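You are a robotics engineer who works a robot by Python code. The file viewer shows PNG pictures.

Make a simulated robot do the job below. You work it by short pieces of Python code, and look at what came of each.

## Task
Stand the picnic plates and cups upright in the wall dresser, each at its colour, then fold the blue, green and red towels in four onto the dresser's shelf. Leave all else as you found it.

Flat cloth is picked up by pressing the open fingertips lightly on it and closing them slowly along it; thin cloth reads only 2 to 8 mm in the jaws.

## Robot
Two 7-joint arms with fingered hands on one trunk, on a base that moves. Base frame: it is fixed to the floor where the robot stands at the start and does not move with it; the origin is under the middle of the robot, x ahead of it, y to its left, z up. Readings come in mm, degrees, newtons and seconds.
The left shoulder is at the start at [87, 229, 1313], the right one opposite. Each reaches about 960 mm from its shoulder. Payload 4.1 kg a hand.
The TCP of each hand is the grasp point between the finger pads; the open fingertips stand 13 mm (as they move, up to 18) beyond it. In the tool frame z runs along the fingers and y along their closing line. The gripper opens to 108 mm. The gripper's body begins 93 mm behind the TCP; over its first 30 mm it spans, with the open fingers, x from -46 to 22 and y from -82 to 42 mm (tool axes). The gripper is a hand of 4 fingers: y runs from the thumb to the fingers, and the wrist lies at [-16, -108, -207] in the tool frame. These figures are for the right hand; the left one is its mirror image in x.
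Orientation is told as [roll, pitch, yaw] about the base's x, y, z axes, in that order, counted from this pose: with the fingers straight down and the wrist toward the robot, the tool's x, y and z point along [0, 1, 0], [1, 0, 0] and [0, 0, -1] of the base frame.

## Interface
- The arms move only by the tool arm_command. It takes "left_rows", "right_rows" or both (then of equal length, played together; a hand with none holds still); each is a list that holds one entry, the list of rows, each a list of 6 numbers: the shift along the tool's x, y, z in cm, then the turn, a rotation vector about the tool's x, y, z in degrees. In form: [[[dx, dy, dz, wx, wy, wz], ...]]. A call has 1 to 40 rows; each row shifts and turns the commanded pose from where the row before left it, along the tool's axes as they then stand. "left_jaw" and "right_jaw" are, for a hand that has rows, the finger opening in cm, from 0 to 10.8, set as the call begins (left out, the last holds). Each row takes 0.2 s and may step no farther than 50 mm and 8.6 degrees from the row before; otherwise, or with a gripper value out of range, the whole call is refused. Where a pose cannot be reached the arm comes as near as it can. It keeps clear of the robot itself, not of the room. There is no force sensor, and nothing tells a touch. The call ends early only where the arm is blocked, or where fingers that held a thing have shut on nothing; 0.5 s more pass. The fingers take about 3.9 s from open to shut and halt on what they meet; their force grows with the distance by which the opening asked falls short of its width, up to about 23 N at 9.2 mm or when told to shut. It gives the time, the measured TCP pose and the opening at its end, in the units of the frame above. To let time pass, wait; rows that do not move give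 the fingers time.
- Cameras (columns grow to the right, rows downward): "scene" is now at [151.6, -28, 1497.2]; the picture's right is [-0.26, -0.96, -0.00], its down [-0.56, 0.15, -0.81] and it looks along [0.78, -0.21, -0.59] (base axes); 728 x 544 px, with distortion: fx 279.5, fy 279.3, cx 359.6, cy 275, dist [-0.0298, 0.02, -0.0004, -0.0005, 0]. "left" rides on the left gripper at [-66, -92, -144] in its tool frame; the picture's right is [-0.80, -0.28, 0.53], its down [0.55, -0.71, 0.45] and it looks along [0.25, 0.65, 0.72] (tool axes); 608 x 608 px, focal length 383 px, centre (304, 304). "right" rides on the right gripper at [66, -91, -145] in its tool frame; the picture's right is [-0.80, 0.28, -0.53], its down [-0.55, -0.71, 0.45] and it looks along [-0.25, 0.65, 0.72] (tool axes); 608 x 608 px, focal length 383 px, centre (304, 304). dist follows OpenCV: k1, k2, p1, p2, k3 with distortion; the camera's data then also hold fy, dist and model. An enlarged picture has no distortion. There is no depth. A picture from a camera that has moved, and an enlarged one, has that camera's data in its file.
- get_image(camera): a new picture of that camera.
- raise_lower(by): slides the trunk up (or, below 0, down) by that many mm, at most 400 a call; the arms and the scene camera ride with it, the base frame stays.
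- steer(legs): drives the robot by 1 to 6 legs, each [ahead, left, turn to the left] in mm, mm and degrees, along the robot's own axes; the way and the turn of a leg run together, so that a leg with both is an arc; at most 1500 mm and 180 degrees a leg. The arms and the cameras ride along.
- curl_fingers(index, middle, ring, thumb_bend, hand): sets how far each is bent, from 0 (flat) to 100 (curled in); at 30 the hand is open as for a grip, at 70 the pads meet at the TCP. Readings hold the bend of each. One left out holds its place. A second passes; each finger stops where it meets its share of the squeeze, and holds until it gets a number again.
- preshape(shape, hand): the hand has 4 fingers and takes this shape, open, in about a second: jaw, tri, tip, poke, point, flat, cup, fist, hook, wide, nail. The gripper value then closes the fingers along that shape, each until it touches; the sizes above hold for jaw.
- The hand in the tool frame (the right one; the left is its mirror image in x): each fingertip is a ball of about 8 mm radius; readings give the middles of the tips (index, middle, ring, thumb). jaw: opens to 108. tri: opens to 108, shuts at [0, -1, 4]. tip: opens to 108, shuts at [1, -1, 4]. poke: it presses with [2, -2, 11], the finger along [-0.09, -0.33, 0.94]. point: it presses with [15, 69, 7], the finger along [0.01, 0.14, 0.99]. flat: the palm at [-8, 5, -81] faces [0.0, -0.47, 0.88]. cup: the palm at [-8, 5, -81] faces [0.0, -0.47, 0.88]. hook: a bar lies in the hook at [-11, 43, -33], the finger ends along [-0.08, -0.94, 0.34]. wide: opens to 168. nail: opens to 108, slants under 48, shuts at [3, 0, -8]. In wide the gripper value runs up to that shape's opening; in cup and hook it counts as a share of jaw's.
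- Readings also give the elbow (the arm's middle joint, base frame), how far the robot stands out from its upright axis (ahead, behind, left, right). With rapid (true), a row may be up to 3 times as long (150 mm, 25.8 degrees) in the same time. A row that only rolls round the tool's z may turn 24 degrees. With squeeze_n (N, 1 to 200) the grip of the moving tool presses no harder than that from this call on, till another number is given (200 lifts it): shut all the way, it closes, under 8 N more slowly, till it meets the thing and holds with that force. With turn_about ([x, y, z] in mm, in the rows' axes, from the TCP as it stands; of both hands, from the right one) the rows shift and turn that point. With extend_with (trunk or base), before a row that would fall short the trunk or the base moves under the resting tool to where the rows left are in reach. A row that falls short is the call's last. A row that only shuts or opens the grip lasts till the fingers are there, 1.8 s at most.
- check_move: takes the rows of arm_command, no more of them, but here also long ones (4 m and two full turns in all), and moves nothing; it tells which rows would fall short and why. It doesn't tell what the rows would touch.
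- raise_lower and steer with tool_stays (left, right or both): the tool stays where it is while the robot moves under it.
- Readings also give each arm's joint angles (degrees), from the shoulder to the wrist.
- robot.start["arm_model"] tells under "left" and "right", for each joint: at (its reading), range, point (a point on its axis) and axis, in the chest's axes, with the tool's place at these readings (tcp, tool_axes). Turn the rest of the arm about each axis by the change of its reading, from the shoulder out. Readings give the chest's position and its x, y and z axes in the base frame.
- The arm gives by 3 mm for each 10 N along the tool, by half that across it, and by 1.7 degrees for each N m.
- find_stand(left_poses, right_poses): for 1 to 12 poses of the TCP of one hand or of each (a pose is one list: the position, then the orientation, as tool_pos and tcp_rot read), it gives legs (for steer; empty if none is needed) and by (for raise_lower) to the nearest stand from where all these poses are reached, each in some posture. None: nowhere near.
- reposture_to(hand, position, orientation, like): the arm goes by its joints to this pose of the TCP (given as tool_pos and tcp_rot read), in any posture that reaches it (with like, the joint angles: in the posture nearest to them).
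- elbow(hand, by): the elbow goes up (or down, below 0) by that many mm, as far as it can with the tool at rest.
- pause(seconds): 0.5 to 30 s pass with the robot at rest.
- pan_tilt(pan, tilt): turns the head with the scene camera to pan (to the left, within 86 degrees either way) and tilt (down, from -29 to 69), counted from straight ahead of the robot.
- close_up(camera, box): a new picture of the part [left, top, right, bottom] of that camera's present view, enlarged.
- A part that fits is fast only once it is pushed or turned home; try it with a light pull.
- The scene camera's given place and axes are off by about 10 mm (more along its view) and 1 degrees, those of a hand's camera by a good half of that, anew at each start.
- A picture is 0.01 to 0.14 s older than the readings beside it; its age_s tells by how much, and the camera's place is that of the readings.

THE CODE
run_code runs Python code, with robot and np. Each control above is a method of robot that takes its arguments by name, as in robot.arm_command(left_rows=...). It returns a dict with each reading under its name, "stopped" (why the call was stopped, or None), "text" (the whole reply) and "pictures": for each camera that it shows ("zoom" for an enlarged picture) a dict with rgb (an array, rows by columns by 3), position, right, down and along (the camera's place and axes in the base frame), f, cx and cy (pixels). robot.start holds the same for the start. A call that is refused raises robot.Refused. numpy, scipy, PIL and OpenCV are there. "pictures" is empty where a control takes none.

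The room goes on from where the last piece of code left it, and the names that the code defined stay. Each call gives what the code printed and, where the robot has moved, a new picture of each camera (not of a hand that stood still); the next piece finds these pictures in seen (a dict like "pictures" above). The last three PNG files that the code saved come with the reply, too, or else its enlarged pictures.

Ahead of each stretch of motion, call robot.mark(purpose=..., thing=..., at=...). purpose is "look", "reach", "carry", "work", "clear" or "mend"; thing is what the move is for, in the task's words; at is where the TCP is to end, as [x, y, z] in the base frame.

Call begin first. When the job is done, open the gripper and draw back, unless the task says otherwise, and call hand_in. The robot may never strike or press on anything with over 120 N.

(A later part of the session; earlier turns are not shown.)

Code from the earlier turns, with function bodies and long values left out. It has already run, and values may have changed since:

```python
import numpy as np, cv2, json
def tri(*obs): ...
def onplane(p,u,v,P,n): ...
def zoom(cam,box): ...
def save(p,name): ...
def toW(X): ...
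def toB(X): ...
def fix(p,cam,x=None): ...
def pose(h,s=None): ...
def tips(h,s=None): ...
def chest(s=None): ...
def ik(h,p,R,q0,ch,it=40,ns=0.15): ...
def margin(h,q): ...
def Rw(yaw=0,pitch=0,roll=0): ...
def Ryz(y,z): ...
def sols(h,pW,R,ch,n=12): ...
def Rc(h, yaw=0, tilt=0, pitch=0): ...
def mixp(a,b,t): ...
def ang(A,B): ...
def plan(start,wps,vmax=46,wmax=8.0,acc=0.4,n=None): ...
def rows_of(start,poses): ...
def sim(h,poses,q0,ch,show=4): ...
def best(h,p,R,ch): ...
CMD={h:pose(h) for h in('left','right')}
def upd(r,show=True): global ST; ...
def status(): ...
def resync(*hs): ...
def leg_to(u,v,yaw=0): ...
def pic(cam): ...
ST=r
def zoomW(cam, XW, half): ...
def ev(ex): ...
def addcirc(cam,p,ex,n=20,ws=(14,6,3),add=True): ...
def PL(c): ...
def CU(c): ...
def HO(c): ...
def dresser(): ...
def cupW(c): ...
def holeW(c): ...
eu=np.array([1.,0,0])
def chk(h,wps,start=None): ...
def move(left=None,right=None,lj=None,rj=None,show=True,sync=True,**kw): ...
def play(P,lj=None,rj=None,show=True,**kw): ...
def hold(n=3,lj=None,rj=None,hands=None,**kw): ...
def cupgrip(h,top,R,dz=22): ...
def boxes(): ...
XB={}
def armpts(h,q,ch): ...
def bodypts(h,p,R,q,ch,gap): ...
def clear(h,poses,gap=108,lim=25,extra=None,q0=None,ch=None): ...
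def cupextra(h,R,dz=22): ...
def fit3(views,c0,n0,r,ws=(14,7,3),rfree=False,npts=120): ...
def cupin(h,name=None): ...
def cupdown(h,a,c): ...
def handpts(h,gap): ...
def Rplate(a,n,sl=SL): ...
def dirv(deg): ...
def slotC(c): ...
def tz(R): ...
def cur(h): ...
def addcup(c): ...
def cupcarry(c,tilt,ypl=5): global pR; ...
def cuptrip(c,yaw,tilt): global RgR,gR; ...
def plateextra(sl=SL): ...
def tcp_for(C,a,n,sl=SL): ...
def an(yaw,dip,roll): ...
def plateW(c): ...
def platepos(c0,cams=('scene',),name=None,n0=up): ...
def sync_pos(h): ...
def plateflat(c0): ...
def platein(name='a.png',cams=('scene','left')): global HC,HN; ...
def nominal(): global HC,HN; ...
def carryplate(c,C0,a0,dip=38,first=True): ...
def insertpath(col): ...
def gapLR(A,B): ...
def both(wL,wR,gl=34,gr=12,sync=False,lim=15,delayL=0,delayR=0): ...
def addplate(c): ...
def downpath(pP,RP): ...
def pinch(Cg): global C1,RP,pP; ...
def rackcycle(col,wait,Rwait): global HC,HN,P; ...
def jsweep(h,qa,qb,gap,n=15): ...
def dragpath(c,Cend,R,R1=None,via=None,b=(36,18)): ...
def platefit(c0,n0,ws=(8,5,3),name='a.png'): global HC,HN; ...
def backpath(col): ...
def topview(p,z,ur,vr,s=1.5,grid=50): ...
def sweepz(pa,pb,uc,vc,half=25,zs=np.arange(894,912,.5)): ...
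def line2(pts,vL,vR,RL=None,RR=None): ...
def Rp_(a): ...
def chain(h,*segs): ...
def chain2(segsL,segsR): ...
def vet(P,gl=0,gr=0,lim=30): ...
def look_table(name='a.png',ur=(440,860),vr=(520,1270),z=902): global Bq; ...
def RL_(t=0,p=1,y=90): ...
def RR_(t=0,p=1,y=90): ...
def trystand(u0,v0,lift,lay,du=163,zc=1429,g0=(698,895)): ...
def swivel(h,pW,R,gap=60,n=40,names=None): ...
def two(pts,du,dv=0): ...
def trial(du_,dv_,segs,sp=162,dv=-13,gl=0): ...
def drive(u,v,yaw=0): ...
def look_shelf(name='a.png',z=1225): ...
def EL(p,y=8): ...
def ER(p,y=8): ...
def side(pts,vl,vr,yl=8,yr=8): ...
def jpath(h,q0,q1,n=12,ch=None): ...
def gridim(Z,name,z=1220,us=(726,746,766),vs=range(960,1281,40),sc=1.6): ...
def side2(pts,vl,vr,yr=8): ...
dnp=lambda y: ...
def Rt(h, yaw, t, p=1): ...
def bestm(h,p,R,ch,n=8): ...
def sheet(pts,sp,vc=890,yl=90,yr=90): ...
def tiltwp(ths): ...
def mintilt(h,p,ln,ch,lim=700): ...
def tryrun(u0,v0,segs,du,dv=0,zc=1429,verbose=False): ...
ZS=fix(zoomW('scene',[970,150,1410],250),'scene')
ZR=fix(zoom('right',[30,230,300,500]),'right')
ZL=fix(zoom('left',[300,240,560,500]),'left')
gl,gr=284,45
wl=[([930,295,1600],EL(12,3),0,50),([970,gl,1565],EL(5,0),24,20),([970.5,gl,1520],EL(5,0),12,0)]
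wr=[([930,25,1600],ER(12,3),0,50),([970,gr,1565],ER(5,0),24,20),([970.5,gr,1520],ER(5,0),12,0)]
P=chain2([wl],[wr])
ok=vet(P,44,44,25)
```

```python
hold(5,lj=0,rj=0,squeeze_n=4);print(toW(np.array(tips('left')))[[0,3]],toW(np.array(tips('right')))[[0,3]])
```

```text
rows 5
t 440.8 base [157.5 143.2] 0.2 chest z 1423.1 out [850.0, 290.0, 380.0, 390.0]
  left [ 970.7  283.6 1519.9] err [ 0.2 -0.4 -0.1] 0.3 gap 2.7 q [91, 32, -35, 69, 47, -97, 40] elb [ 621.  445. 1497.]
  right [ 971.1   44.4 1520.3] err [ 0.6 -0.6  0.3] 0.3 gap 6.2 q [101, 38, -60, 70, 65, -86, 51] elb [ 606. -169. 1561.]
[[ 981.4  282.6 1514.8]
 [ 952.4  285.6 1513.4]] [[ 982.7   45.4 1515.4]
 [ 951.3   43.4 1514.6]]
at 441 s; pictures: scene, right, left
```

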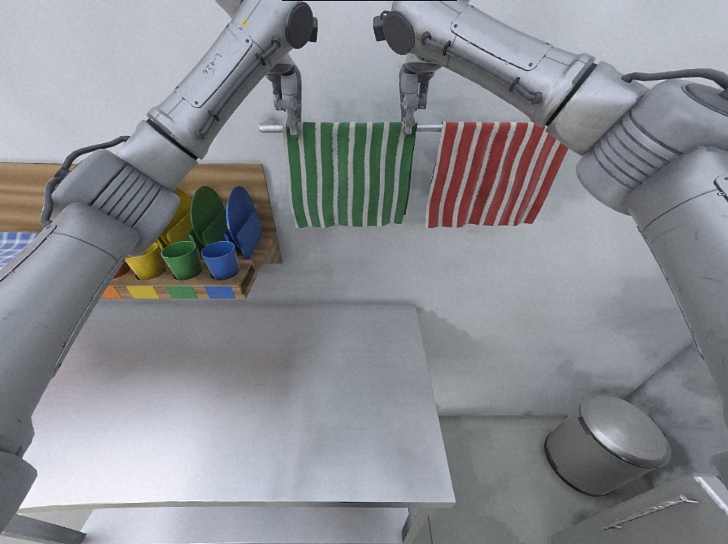

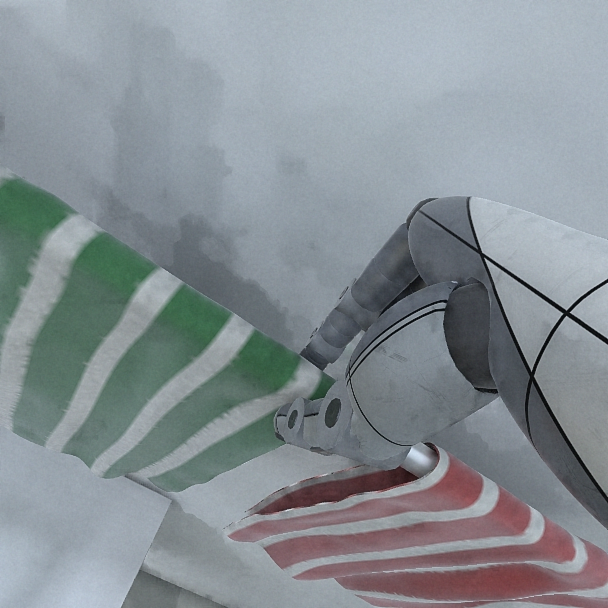

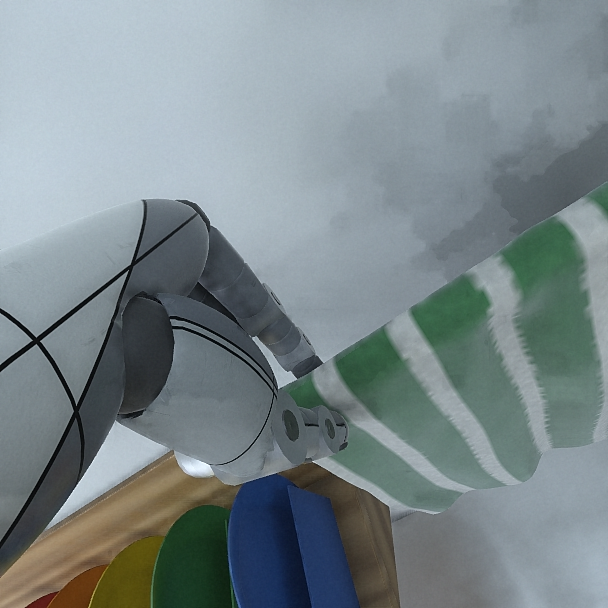

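```python
robot.mark(purpose='reach',thing='green towel',at=toB([967,gl,1552]).tolist())
zs=[1523,1526,1529,1532,1535,1537.5,1540,1542.5,1545,1548,1552]
P={'left':[(toB([max(967,970-i),gl,z]),EL(5,0)) for i,z in enumerate(zs)],'right':[(toB([max(967,970-i),gr,z]),ER(5,0)) for i,z in enumerate(zs)]}
play(P,squeeze_n=4);print(toW(np.array(tips('left')))[[0,3]],toW(np.array(tips('right')))[[0,3]])
save(zoom('right',[180,280,420,520]),'a.png');save(zoom('left',[200,280,440,520]),'b.png')
```

```text
rows 11
t 443.6 base [157.5 143.2] 0.2 chest z 1423.2 out [850.0, 290.0, 370.0, 380.0]
  left [ 968.6  283.6 1551.9] err [ 1.6 -0.4 -0.1] 0.2 gap 1.6 q [95, 31, -35, 65, 48, -98, 38] elb [ 618.  434. 1522.]
  right [ 967.4   44.8 1552. ] err [ 0.4 -0.2  0. ] 0.3 gap 5.9 q [104, 38, -59, 66, 67, -88, 49] elb [ 602. -158. 1579.]
[[ 974.4  281.9 1548.2]
 [ 957.7  282.  1547.8]] [[ 971.7   46.1 1548.9]
 [ 954.8   45.3 1549.2]]
at 444 s; pictures: scene, right, left, a.png, b.png
```

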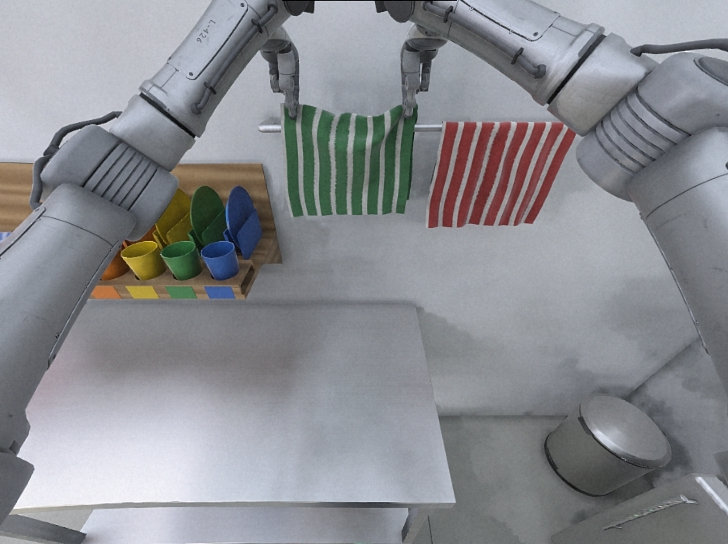

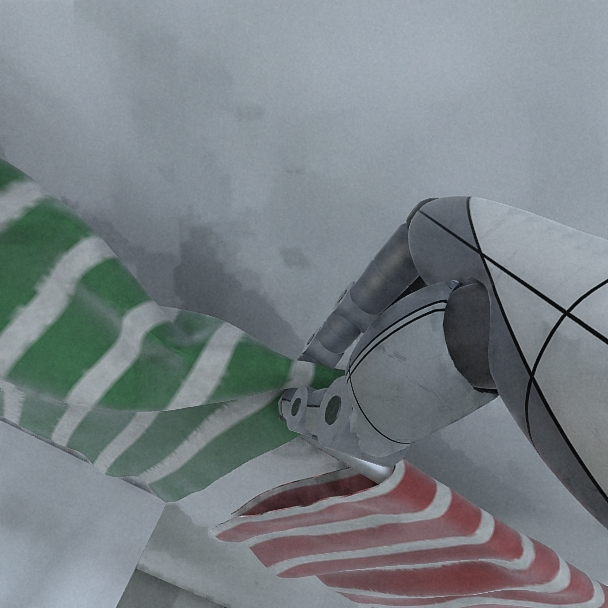

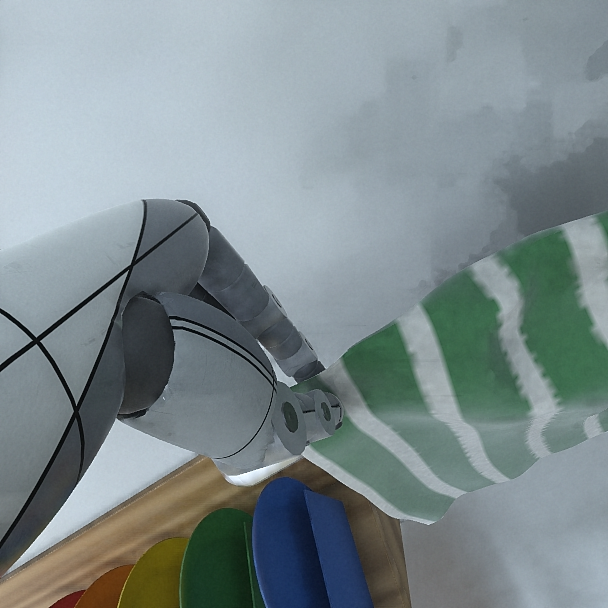

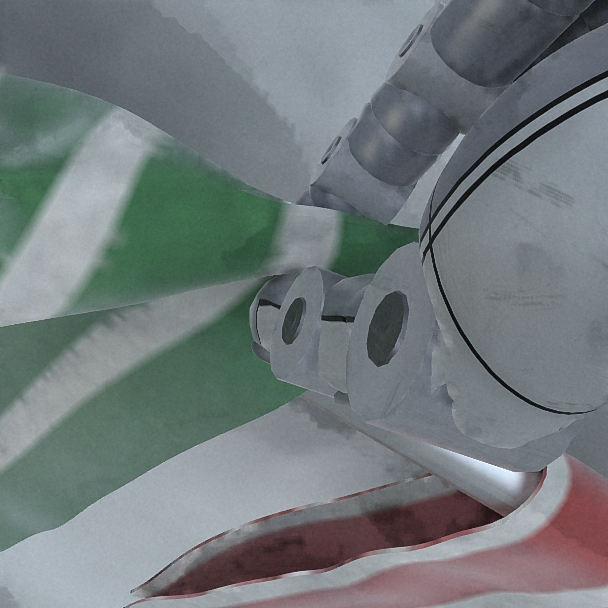

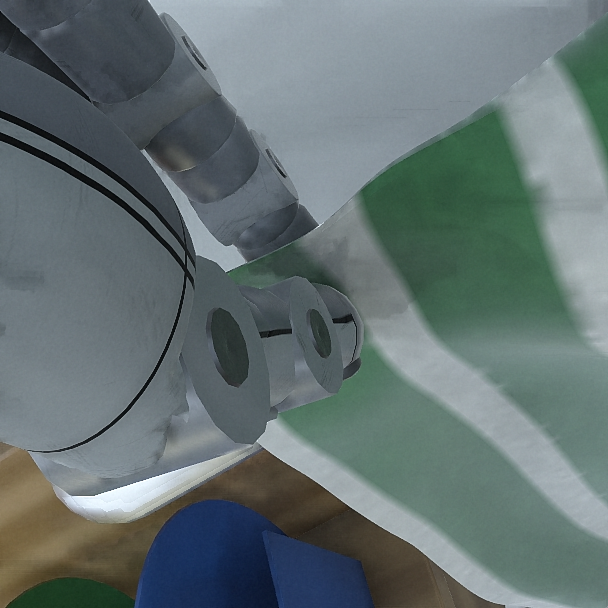

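```python
gl2,gr2=289,40
w=side([(958,1580,8,12,20),(885,1650,22,28,50),(795,1680,30,26,30),(790,1600,24,26,50),(812,1400,14,42,80),(812,1185,14,36,0)],gl2,gr2,0,0)
P=chain2([w[0]],[w[1]]);ok=vet(P,0,0,25)
if ok:
    robot.mark(purpose='carry',thing='green towel',at=toB([812,gl2,1185]).tolist())
    play(P,lj=0,rj=0,squeeze_n=23)
    save(zoomW('scene',[812,165,1060],220),'a.png')
```

```text
left rows 24 near: {'rail': (18, 'row', 0, 'part', 12)} margin 6 ikerr 0 qend [ 54.  50. -63. 123.  19. -83.  81.]
right rows 24 near: {'rail': (18, 'row', 0, 'part', 12)} margin 18 ikerr 0 qend [ 68.  51. -80. 122.  22. -80.  95.]
hands apart (38, 0, (np.int64(20), np.int64(20)))
reach ok
rows 24
t 450.3 base [157.5 143.2] 0.2 chest z 1422.8 out [690.0, 290.0, 540.0, 520.0]
  left [ 813.3  288.9 1185.5] err [ 1.3 -0.1  0.5] 0.2 gap 0.0 q [53, 50, -62, 123, 19, -84, 80] elb [ 522.  612. 1302.]
  right [ 812.3   39.3 1184.8] err [ 0.3 -0.7 -0.2] 0.2 gap 0.0 q [63, 49, -75, 122, 21, -84, 91] elb [ 554. -302. 1349.]
at 450 s; pictures: scene, right, left, a.png
```

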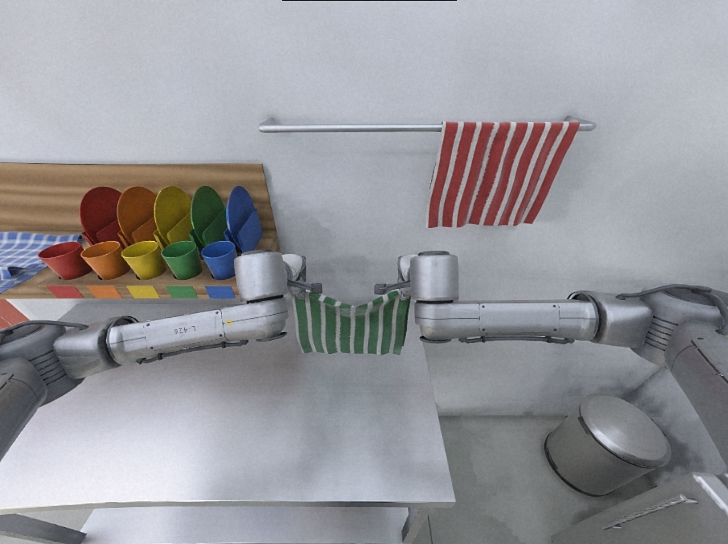

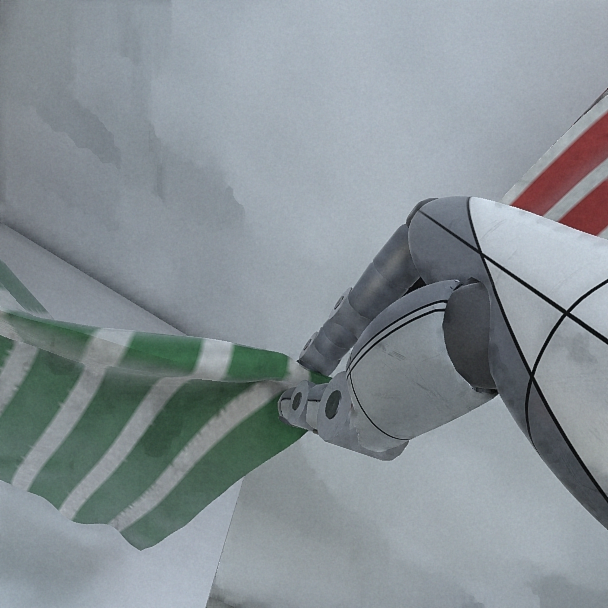

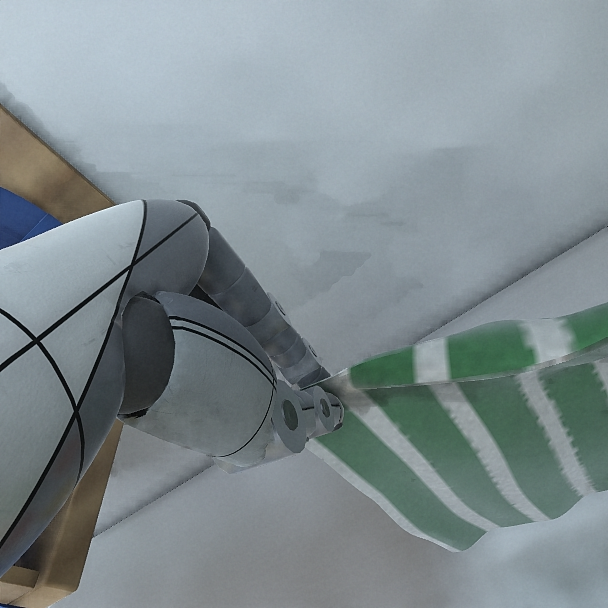

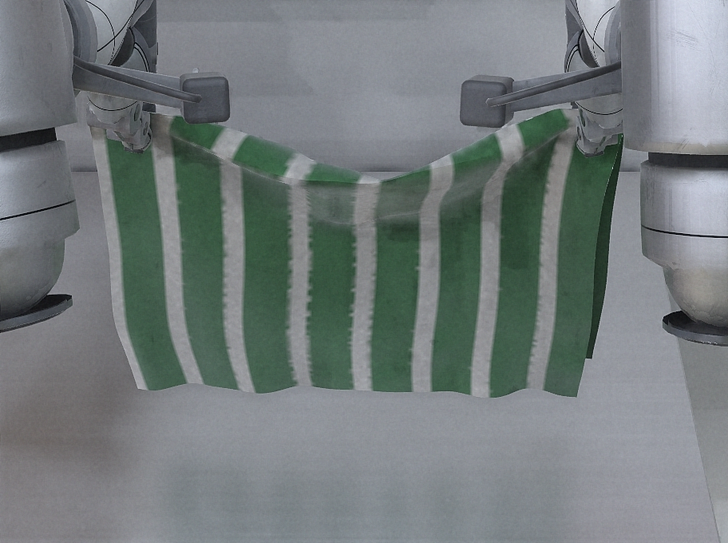

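```python
gl3,gr3=295,34
w=side([(806,1143,14,18,15),(752,1112,16,26,35),(688,1055,19,28,40),(622,980,22,26,35),(578,922,25,18,0)],gl3,gr3,0,0)
P=chain2([w[0]],[w[1]]);ok=vet(P,0,0,15)
if ok:
    robot.mark(purpose='carry',thing='green towel',at=toB([578,gl3,922]).tolist())
    play(P)
    look_table('a.png',(500,880),(-60,400),903)
```

```text
left rows 17 near: {'table': (9, 'row', 16, 'part', 12)} margin 15 ikerr 0 qend [  6.  42. -74. 114. -49. -70.  97.]
right rows 17 near: {'table': (9, 'row', 16, 'part', 12)} margin 16 ikerr 0 qend [ 15.  39. -85. 113. -45. -80. 101.]
hands apart (48, 0, (np.int64(20), np.int64(20)))
reach ok
rows 17
t 455.4 base [157.5 143.2] 0.2 chest z 1423.3 out [450.0, 290.0, 550.0, 530.0]
  left [578.6 294.2 922.3] err [ 0.6 -0.8  0.3] 0.3 gap 0.0 q [16, 45, -86, 115, -46, -78, 105] elb [ 328.  629. 1145.]
  right [579.6  32.3 921.9] err [ 1.6 -1.7 -0.1] 0.3 gap 0.0 q [30, 40, -102, 115, -39, -90, 114] elb [ 411. -305. 1157.]
at 455 s; pictures: scene, right, left, a.png
```

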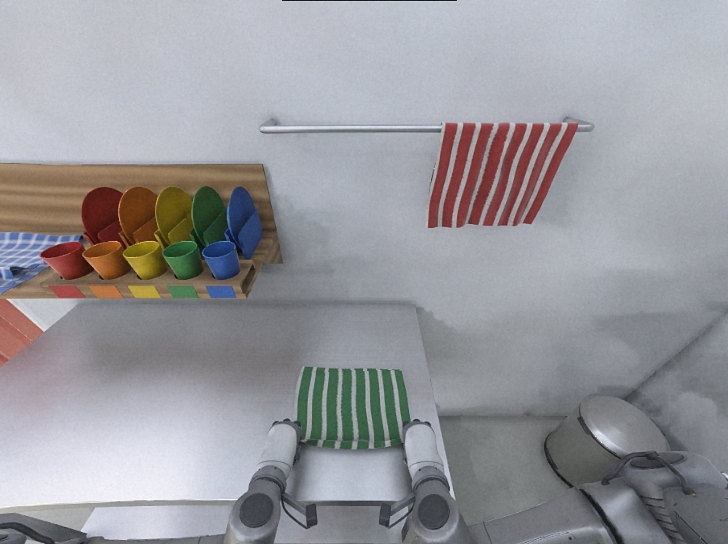

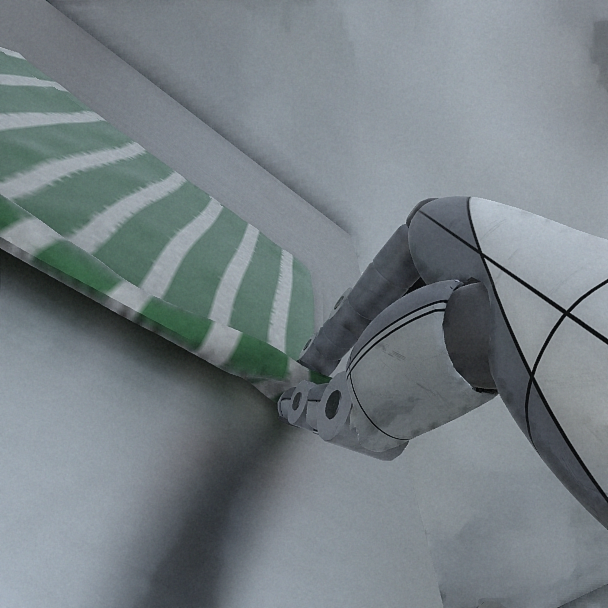

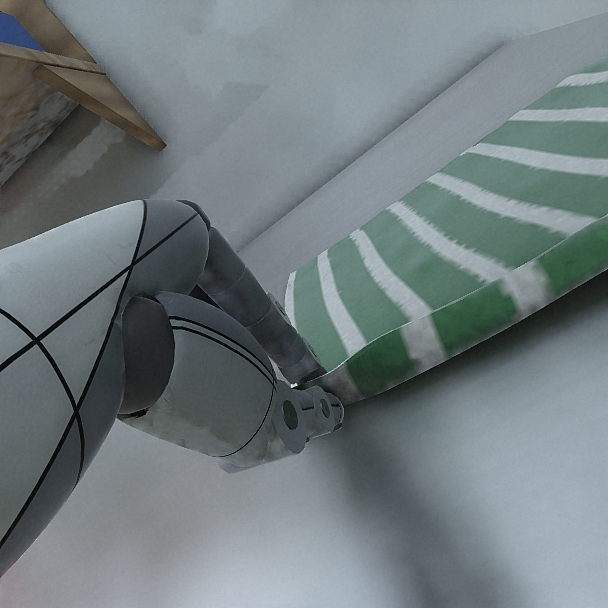

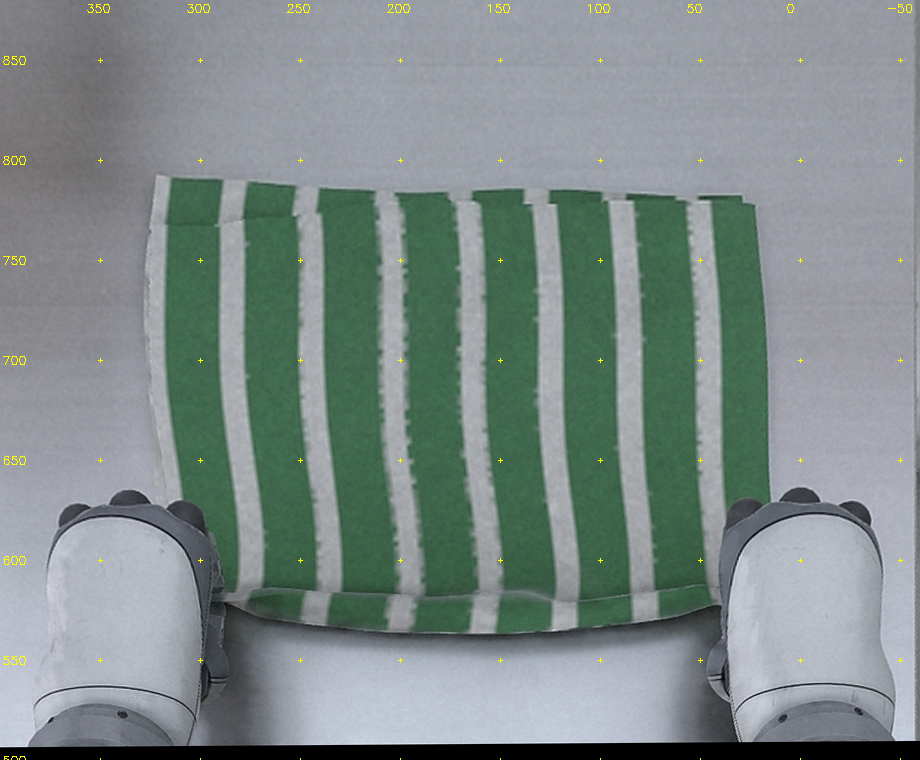

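```python
wl=[([562,gl3,932],EL(25,0),5,10),([570,gl3,990],EL(18,15),22,50),([770,300,1000],RL_(18),0,0)]
wr=[([562,gr3,932],ER(25,0),5,10),([560,gr3,985],ER(18,15),22,40),([580,0,985],RR_(0),0,0)]
P=chain2([wl],[wr]);ok=vet(P,58,58,10)
if ok:
    robot.mark(purpose='clear',thing='green towel',at=toB([770,300,1000]).tolist())
    play(P,lj=60,rj=58)
    look_table('a.png',(500,880),(-60,400),902)
    Z=fix(zoomW('scene',[780,165,902],60),'scene');save(topview(Z,901,(750,810),(100,230),7),'b.png')
```

```text
left rows 17 near: {'table': (-1, 'row', 0, 'part', 12), 'shelf': (-11, 'row', 16, 'part', 19), 'cuprail': (-6, 'row', 16, 'part', 19)} margin 15 ikerr 0 qend [  77.   55. -119.   96.    8.    6.   41.]
right rows 17 near: {'table': (-1, 'row', 0, 'part', 12)} margin 14 ikerr 0 qend [  77.   60. -129.  118.    3.   -1.   51.]
hands apart (57, 0, (np.int64(20), np.int64(20)))
reach ok
rows 17
t 459.9 base [157.5 143.3] 0.2 chest z 1424.0 out [640.0, 290.0, 560.0, 580.0]
  left [ 767.8  301.4 1000.9] err [-2.2  1.4  0.9] 0.2 gap 62.4 q [75, 55, -116, 94, -9, 9, 56] elb [ 548.  613. 1410.]
  right [581.6  -0.7 985. ] err [ 1.6 -0.7  0. ] 0.1 gap 60.8 q [76, 60, -126, 113, -22, 4, 76] elb [ 533. -346. 1424.]
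at 460 s; pictures: scene, right, left, a.png, b.png
```

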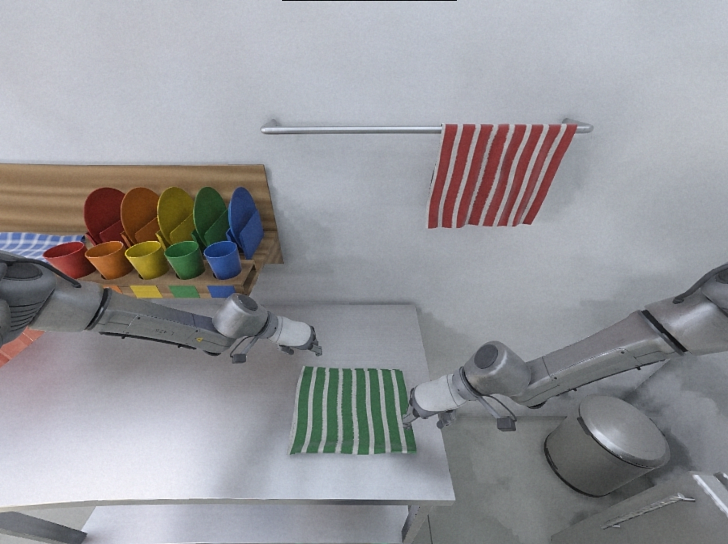

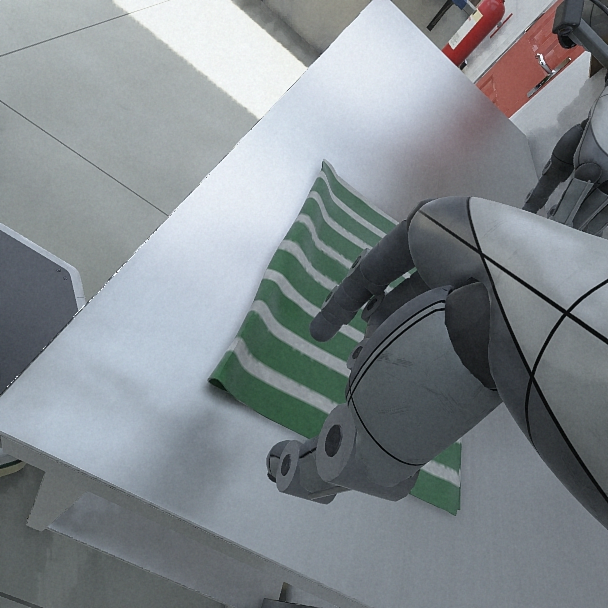

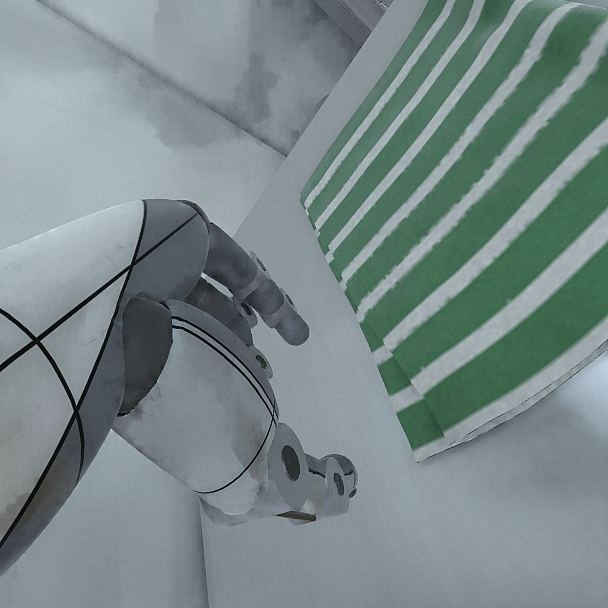

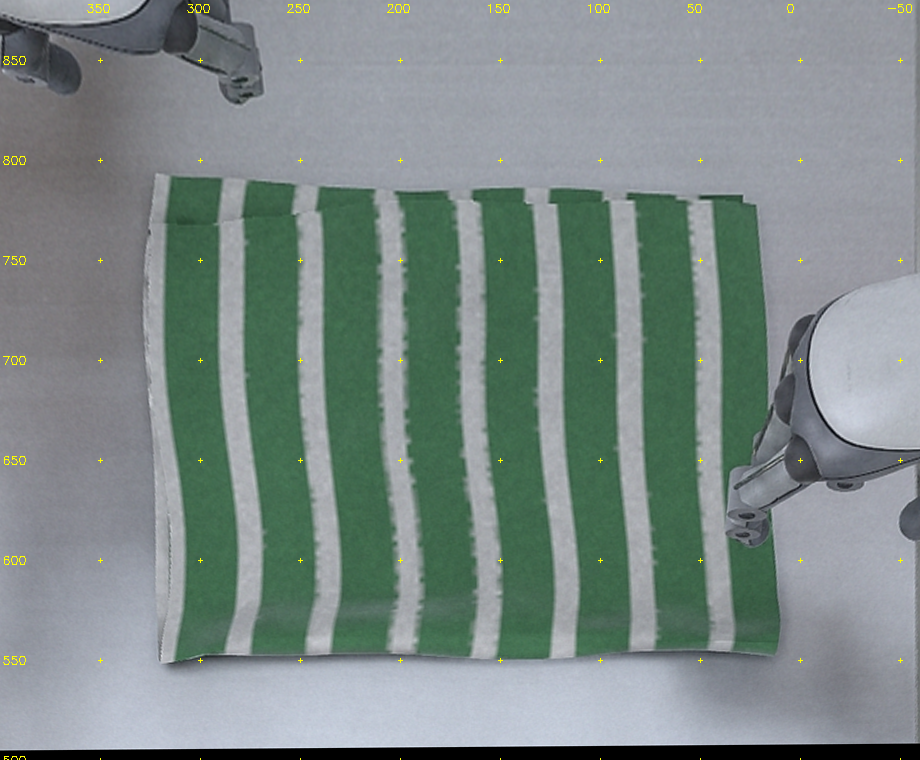

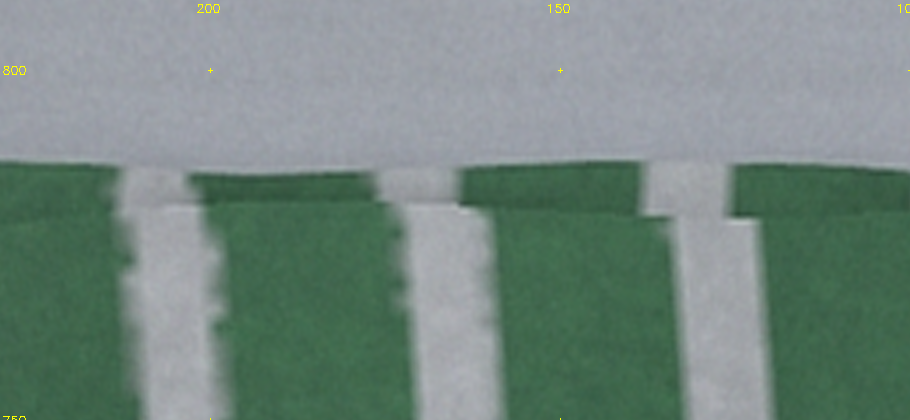

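```python
print(handpts('left',60)[13:].round())
p,R=pose('left');X,rr=bodypts('left',p,R,np.array(ST['left_joint angles']),chest(),60)
for nm in ('shelf','cuprail','cupblue'):
    lo,hi=boxes()[nm];d=np.linalg.norm(np.maximum(np.maximum(np.array(lo)-X,X-hi),0),axis=1)-rr;i=d.argsort()[:3];print(nm,[(int(k),X[k].round().tolist(),rr[k],d[k].round()) for k in i])
save(zoomW('scene',[760,420,1220],130),'a.png')
def mind(L,skip=('table','btowel','gtowel','rtowel')):
    m=(1e9,)
    for i,(X,rr) in enumerate(L):
        for n,(lo,hi) in boxes().items():
            if n in skip: continue
            d=(np.linalg.norm(np.maximum(np.maximum(np.array(lo)-X,X-hi),0),axis=1)-rr).min()
            if d<m[0]: m=(d,n,i)
    return m
def vet(P,gl=0,gr=0,lim=30,need=4):
    A=clear('left',P['left'],gl,lim);B=clear('right',P['right'],gr,lim);gapLR(A,B)
    k=int(np.ceil(len(P['left'])/40));sub={h:P[h][::-1][::k][::-1] for h in P}
    r=robot.check_move(left_rows=[rows_of(CMD['left'],sub['left'])],right_rows=[rows_of(CMD['right'],sub['right'])])
    ok='every row' in r['text'] and 'short' not in r['text'];print('reach ok' if ok else r['text'])
    m=min(mind(A),mind(B))
    if m[0]<need: print('TOO NEAR',m);return False
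    return ok
```

```text
[[  -0.  -38.  -19.   11.]
 [  -3.  -33.  -52.   14.]
 [  -0.  -24.  -88.   22.]
 [  12.    5. -108.   30.]
 [  14.  -35. -130.   38.]
 [  16.  -76. -162.   42.]
 [  16. -108. -207.   55.]
 [ -72. -103. -158.   30.]]
shelf [(19, [720.0, 413.0, 1201.0], np.float64(55.0), np.float64(-9.0)), (18, [734.0, 380.0, 1159.0], np.float64(42.0), np.float64(18.0)), (21, [691.0, 460.0, 1157.0], np.float64(45.0), np.float64(43.0))]
cuprail [(19, [720.0, 413.0, 1201.0], np.float64(55.0), np.float64(-5.0)), (18, [734.0, 380.0, 1159.0], np.float64(42.0), np.float64(34.0)), (21, [691.0, 460.0, 1157.0], np.float64(45.0), np.float64(53.0))]
cupblue [(19, [720.0, 413.0, 1201.0], np.float64(55.0), np.float64(23.0)), (18, [734.0, 380.0, 1159.0], np.float64(42.0), np.float64(69.0)), (22, [663.0, 499.0, 1214.0], np.float64(45.0), np.float64(78.0))]
at 460 s; pictures: a.png
```

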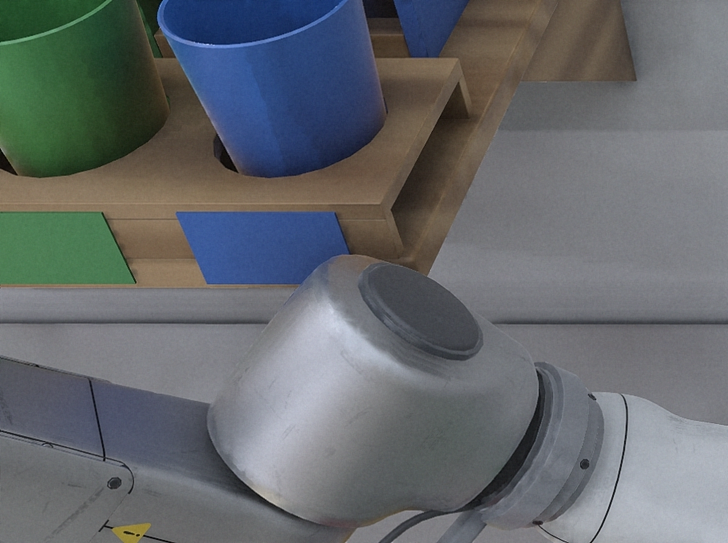

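```python
wl=[([760,235,985],RL_(22),26,30),([776.5,172,945],RL_(22),24,20),([776.5,171.5,912],RL_(22),10,0)]
wr=[([575,140,980],RR_(0),0,40),([575,162.5,940],RR_(0),24,15),([575,162.5,912.3],RR_(0),10,0)]
P=chain2([wl],[wr]);ok=vet(P,62,58,15,need=-9)
if ok:
    robot.mark(purpose='reach',thing='green towel',at=toB([776,171,912]).tolist())
    play(P,lj=62,rj=58);print(toW(np.array(tips('left')))[[0,3]],toW(np.array(tips('right')))[[0,3]])
    save(zoom('left',[200,280,440,520]),'b.png')
```

```text
left rows 10 near: {'shelf': (-7, 'row', 0, 'part', 19), 'cuprail': (-1, 'row', 0, 'part', 19), 'table': (-1, 'row', 9, 'part', 0)} margin 31 ikerr 0 qend [  66.   35. -112.   80.   -8.   -2.   54.]
right rows 10 near: {'table': (2, 'row', 9, 'part', 12)} margin 19 ikerr 0 qend [  73.   33. -125.  101.  -13.   -8.   80.]
hands apart (60, 9, (np.int64(20), np.int64(11)))
reach ok
rows 10
t 462.5 base [157.5 143.2] 0.2 chest z 1424.1 out [650.0, 290.0, 460.0, 420.0]
  left [777.6 171.3 912.7] err [ 1.1 -0.2  0.7] 0.2 gap 62.8 q [66, 36, -112, 82, -8, -3, 54] elb [ 581.  520. 1312.]
  right [578.6 160.4 913. ] err [ 3.6 -2.1  0.7] 0.5 gap 51.1 q [74, 33, -126, 103, -13, -10, 81] elb [ 604. -200. 1346.]
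[[779.2 133.7 909.3]
 [782.2 210.7 910. ]] [[578.1 188.1 909.2]
 [581.4 127.5 910.9]]
at 463 s; pictures: scene, right, left, b.png
```

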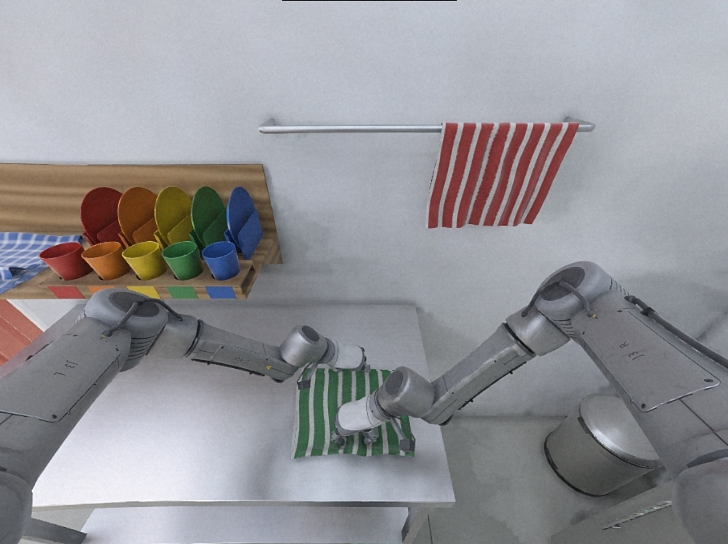

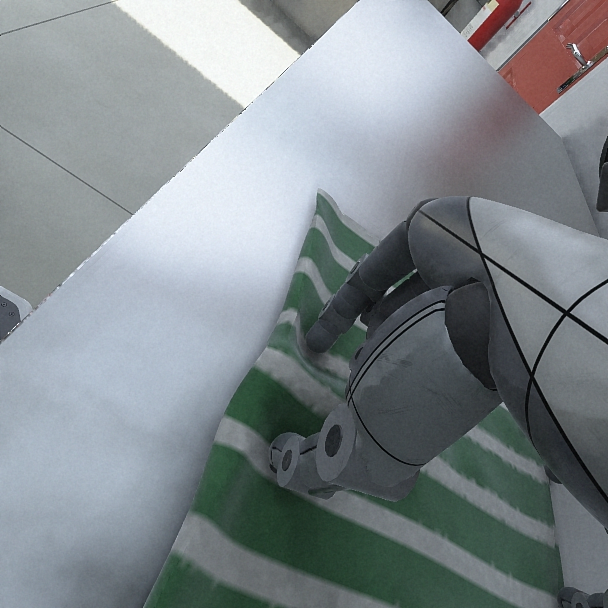

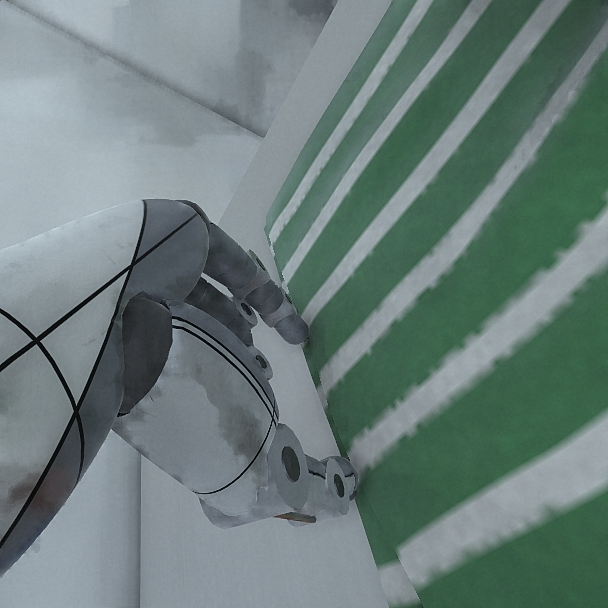

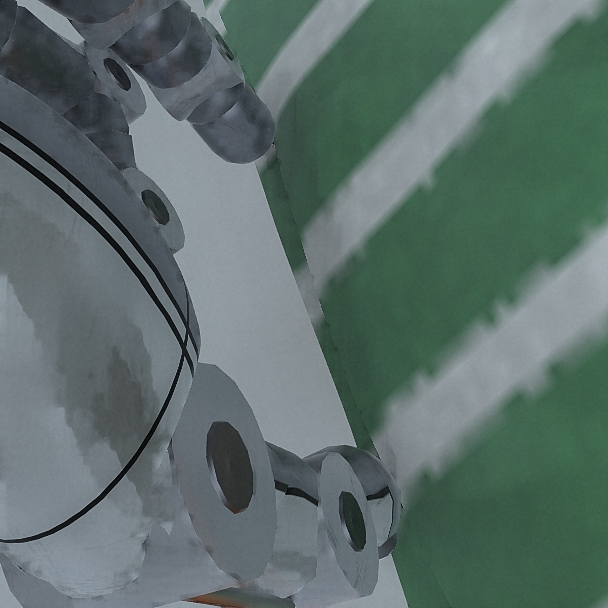

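```python
hold(10,lj=0,rj=0,squeeze_n=23,show=False)
save(zoom('left',[200,280,440,520]),'a.png')
robot.mark(purpose='carry',thing='green towel',at=toB([776,171,948]).tolist())
move(left=[([775,171.5,948],RL_(22),12,0)],right=[([576,162.5,948],RR_(0),12,0)])
save(zoom('left',[200,280,440,520]),'b.png');save(zoomW('scene',[700,165,920],200),'c.png')
```

```text
rows 4
t 470.7 base [157.6 143.3] 0.2 chest z 1423.2 out [650.0, 290.0, 460.0, 420.0]
  left [776.7 171.8 948.2] err [1.7 0.3 0.2] 0.2 gap 0.0 q [72, 38, -114, 88, -7, -5, 56] elb [ 589.  526. 1348.]
  right [577.4 161.9 947.7] err [ 1.4 -0.6 -0.3] 0.1 gap 5.1 q [79, 34, -127, 107, -16, -10, 87] elb [ 611. -198. 1381.]
at 471 s; pictures: scene, right, left, a.png, b.png, c.png
```

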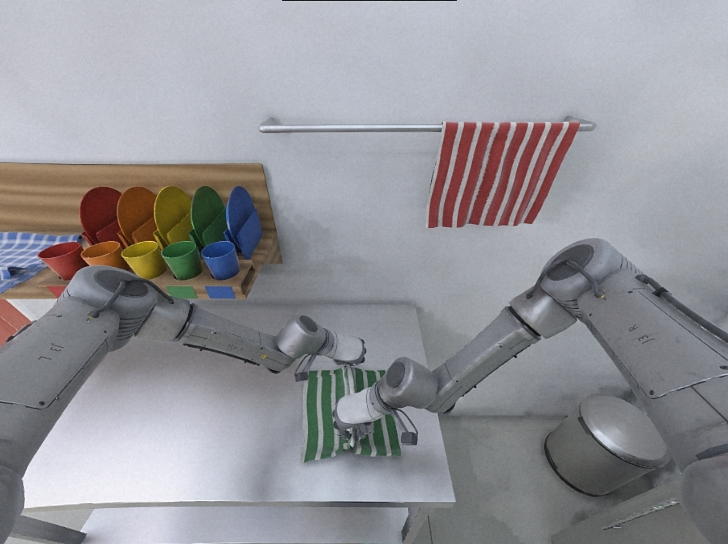

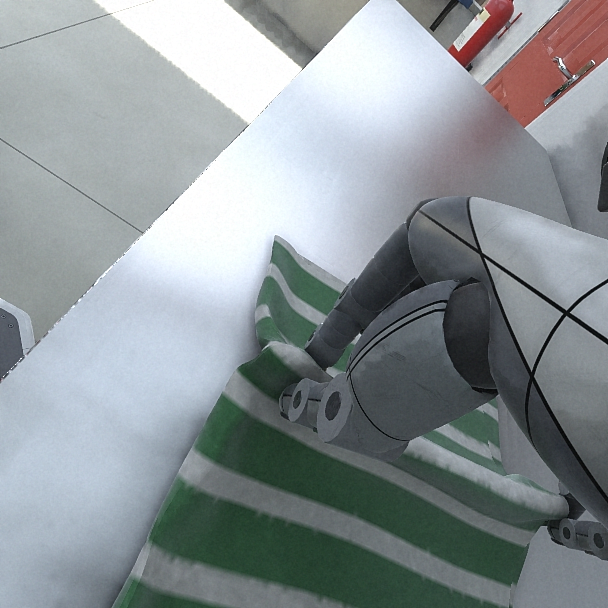

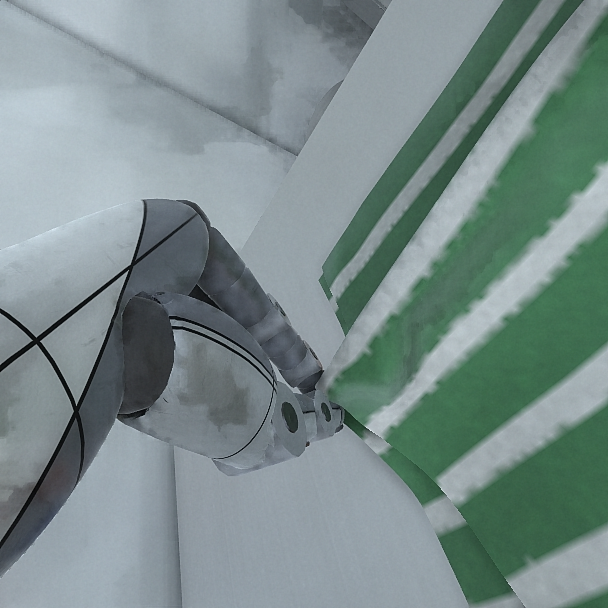

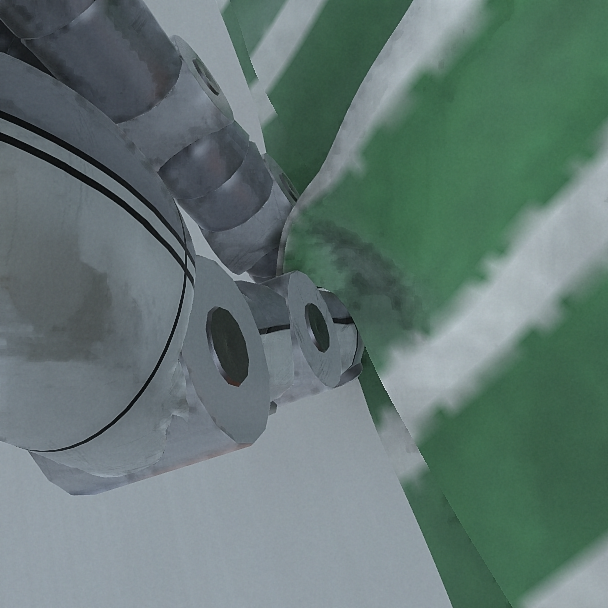

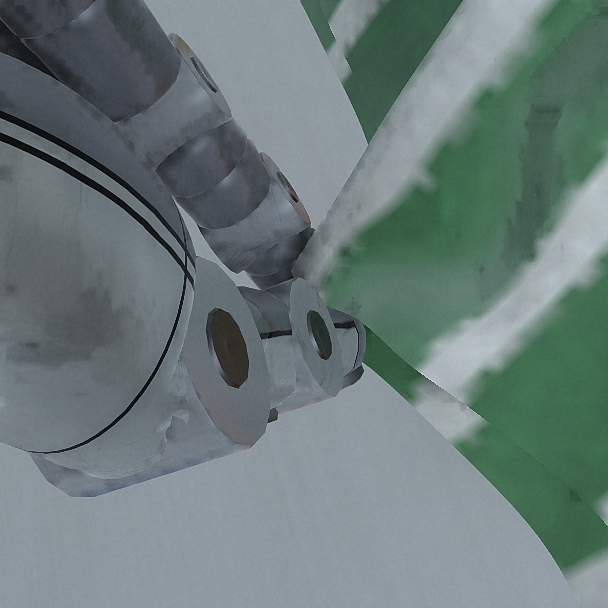

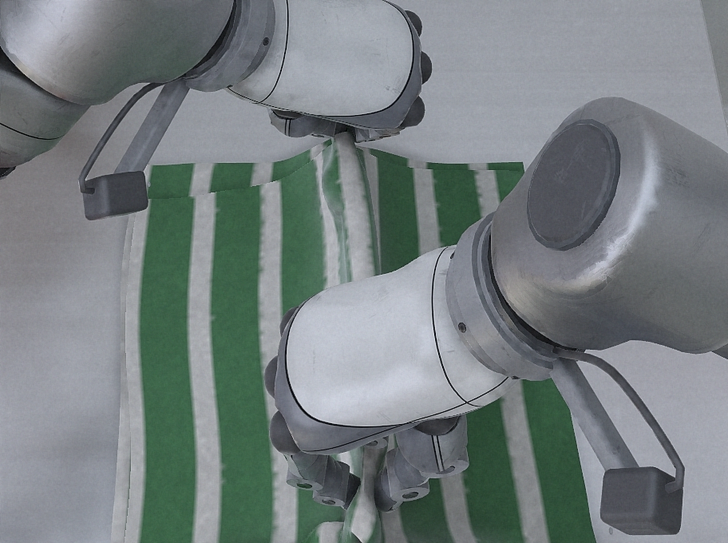

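```python
du,dv=198,8
lift=[(776,167,1060,22,0,0,28,60),(790,167,1280,26,-4,0,42,90),(800,167,1495,28,2,0,38,0)]
a=two(lift,du,dv);P=chain2([a[0]],[a[1]]);ok=vet(P,0,0,40)
if ok:
    robot.mark(purpose='carry',thing='green towel',at=toB([998,1176,1270]).tolist())
    play(P)
    save(zoomW('scene',[700,165,1420],160),'a.png')
    print([toW(ST[h+'_elbow']).round() for h in('left','right')])
```

```text
left rows 17 near: {} margin 5 ikerr 0 qend [ 144.   50. -141.   97.   10.   29.   81.]
right rows 17 near: {} margin 13 ikerr 0 qend [ 150.   56. -132.  111.   -0.   41.  115.]
hands apart (50, 15, (np.int64(20), np.int64(11)))
reach ok
rows 17
t 475.3 base [157.5 143.2] 0.2 chest z 1423.9 out [670.0, 290.0, 430.0, 450.0]
  left [ 801.9  170.4 1495.7] err [ 1.9 -0.6  0.7] 0.4 gap 0.0 q [141, 52, -136, 95, 1, 30, 89] elb [ 461.  497. 1749.]
  right [ 603.1  161.8 1494.4] err [ 1.1 -1.2 -0.6] 0.3 gap 5.1 q [146, 58, -126, 110, -7, 42, 121] elb [ 426. -228. 1764.]
[array([ 461.,  497., 1749.]), array([ 426., -228., 1764.])]
at 475 s; pictures: scene, right, left, a.png
```

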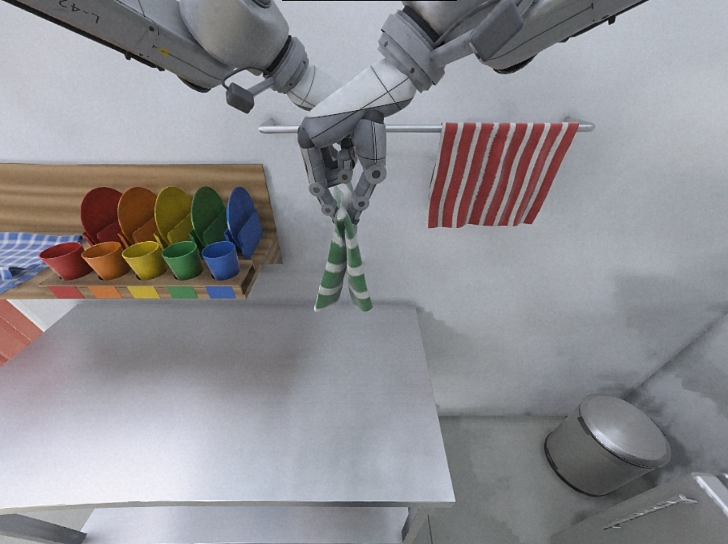

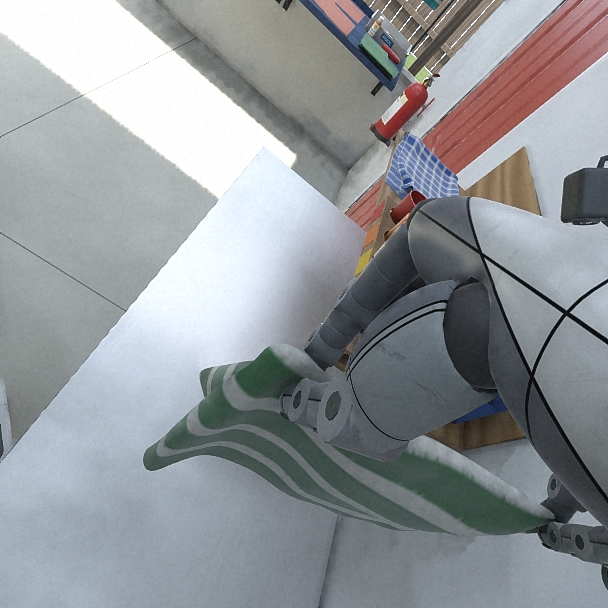

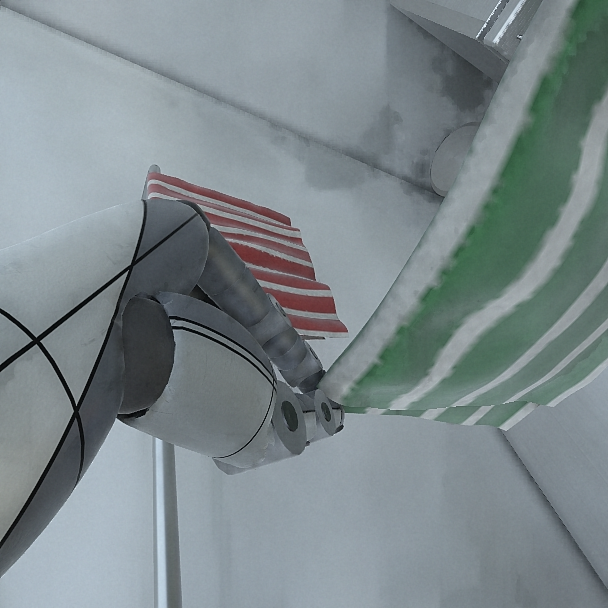

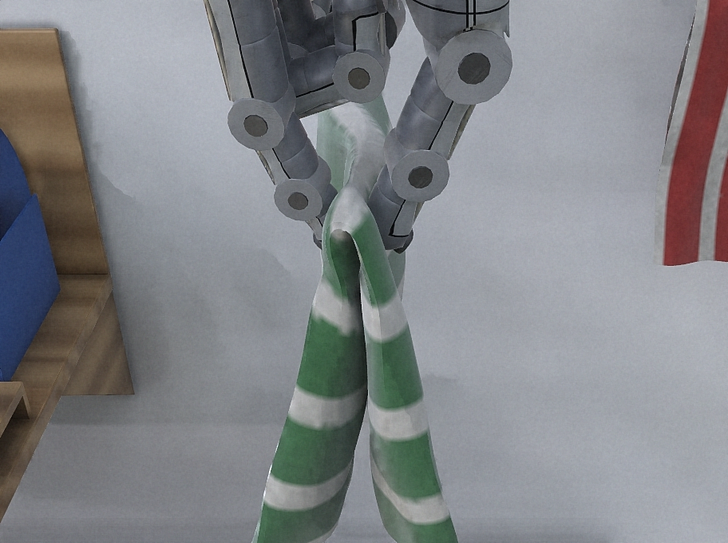

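```python
Rk={h:CMD[h][1] for h in CMD}
upd(robot.steer(legs=[leg_to(155,985)]),False)
upd(robot.pause(seconds=.5),False);resync();status()
Z=fix(zoomW('scene',[850,1080,1280],300),'scene');save(Z,'a.png')
```

```text
t 481.9 base [159.5 982.1] -0.6 chest z 1423.9 out [670.0, 290.0, 430.0, 450.0]
  left [ 806.1 1000.1 1495.6] err [0. 0. 0.] 0.0 gap 0.0 q [141, 53, -136, 95, 0, 30, 88] elb [ 469. 1333. 1749.]
  right [ 607.1  994.5 1494.6] err [0. 0. 0.] 0.0 gap 5.1 q [146, 58, -126, 110, -7, 42, 121] elb [ 424.  607. 1764.]
at 482 s; pictures: scene, right, left, a.png
```

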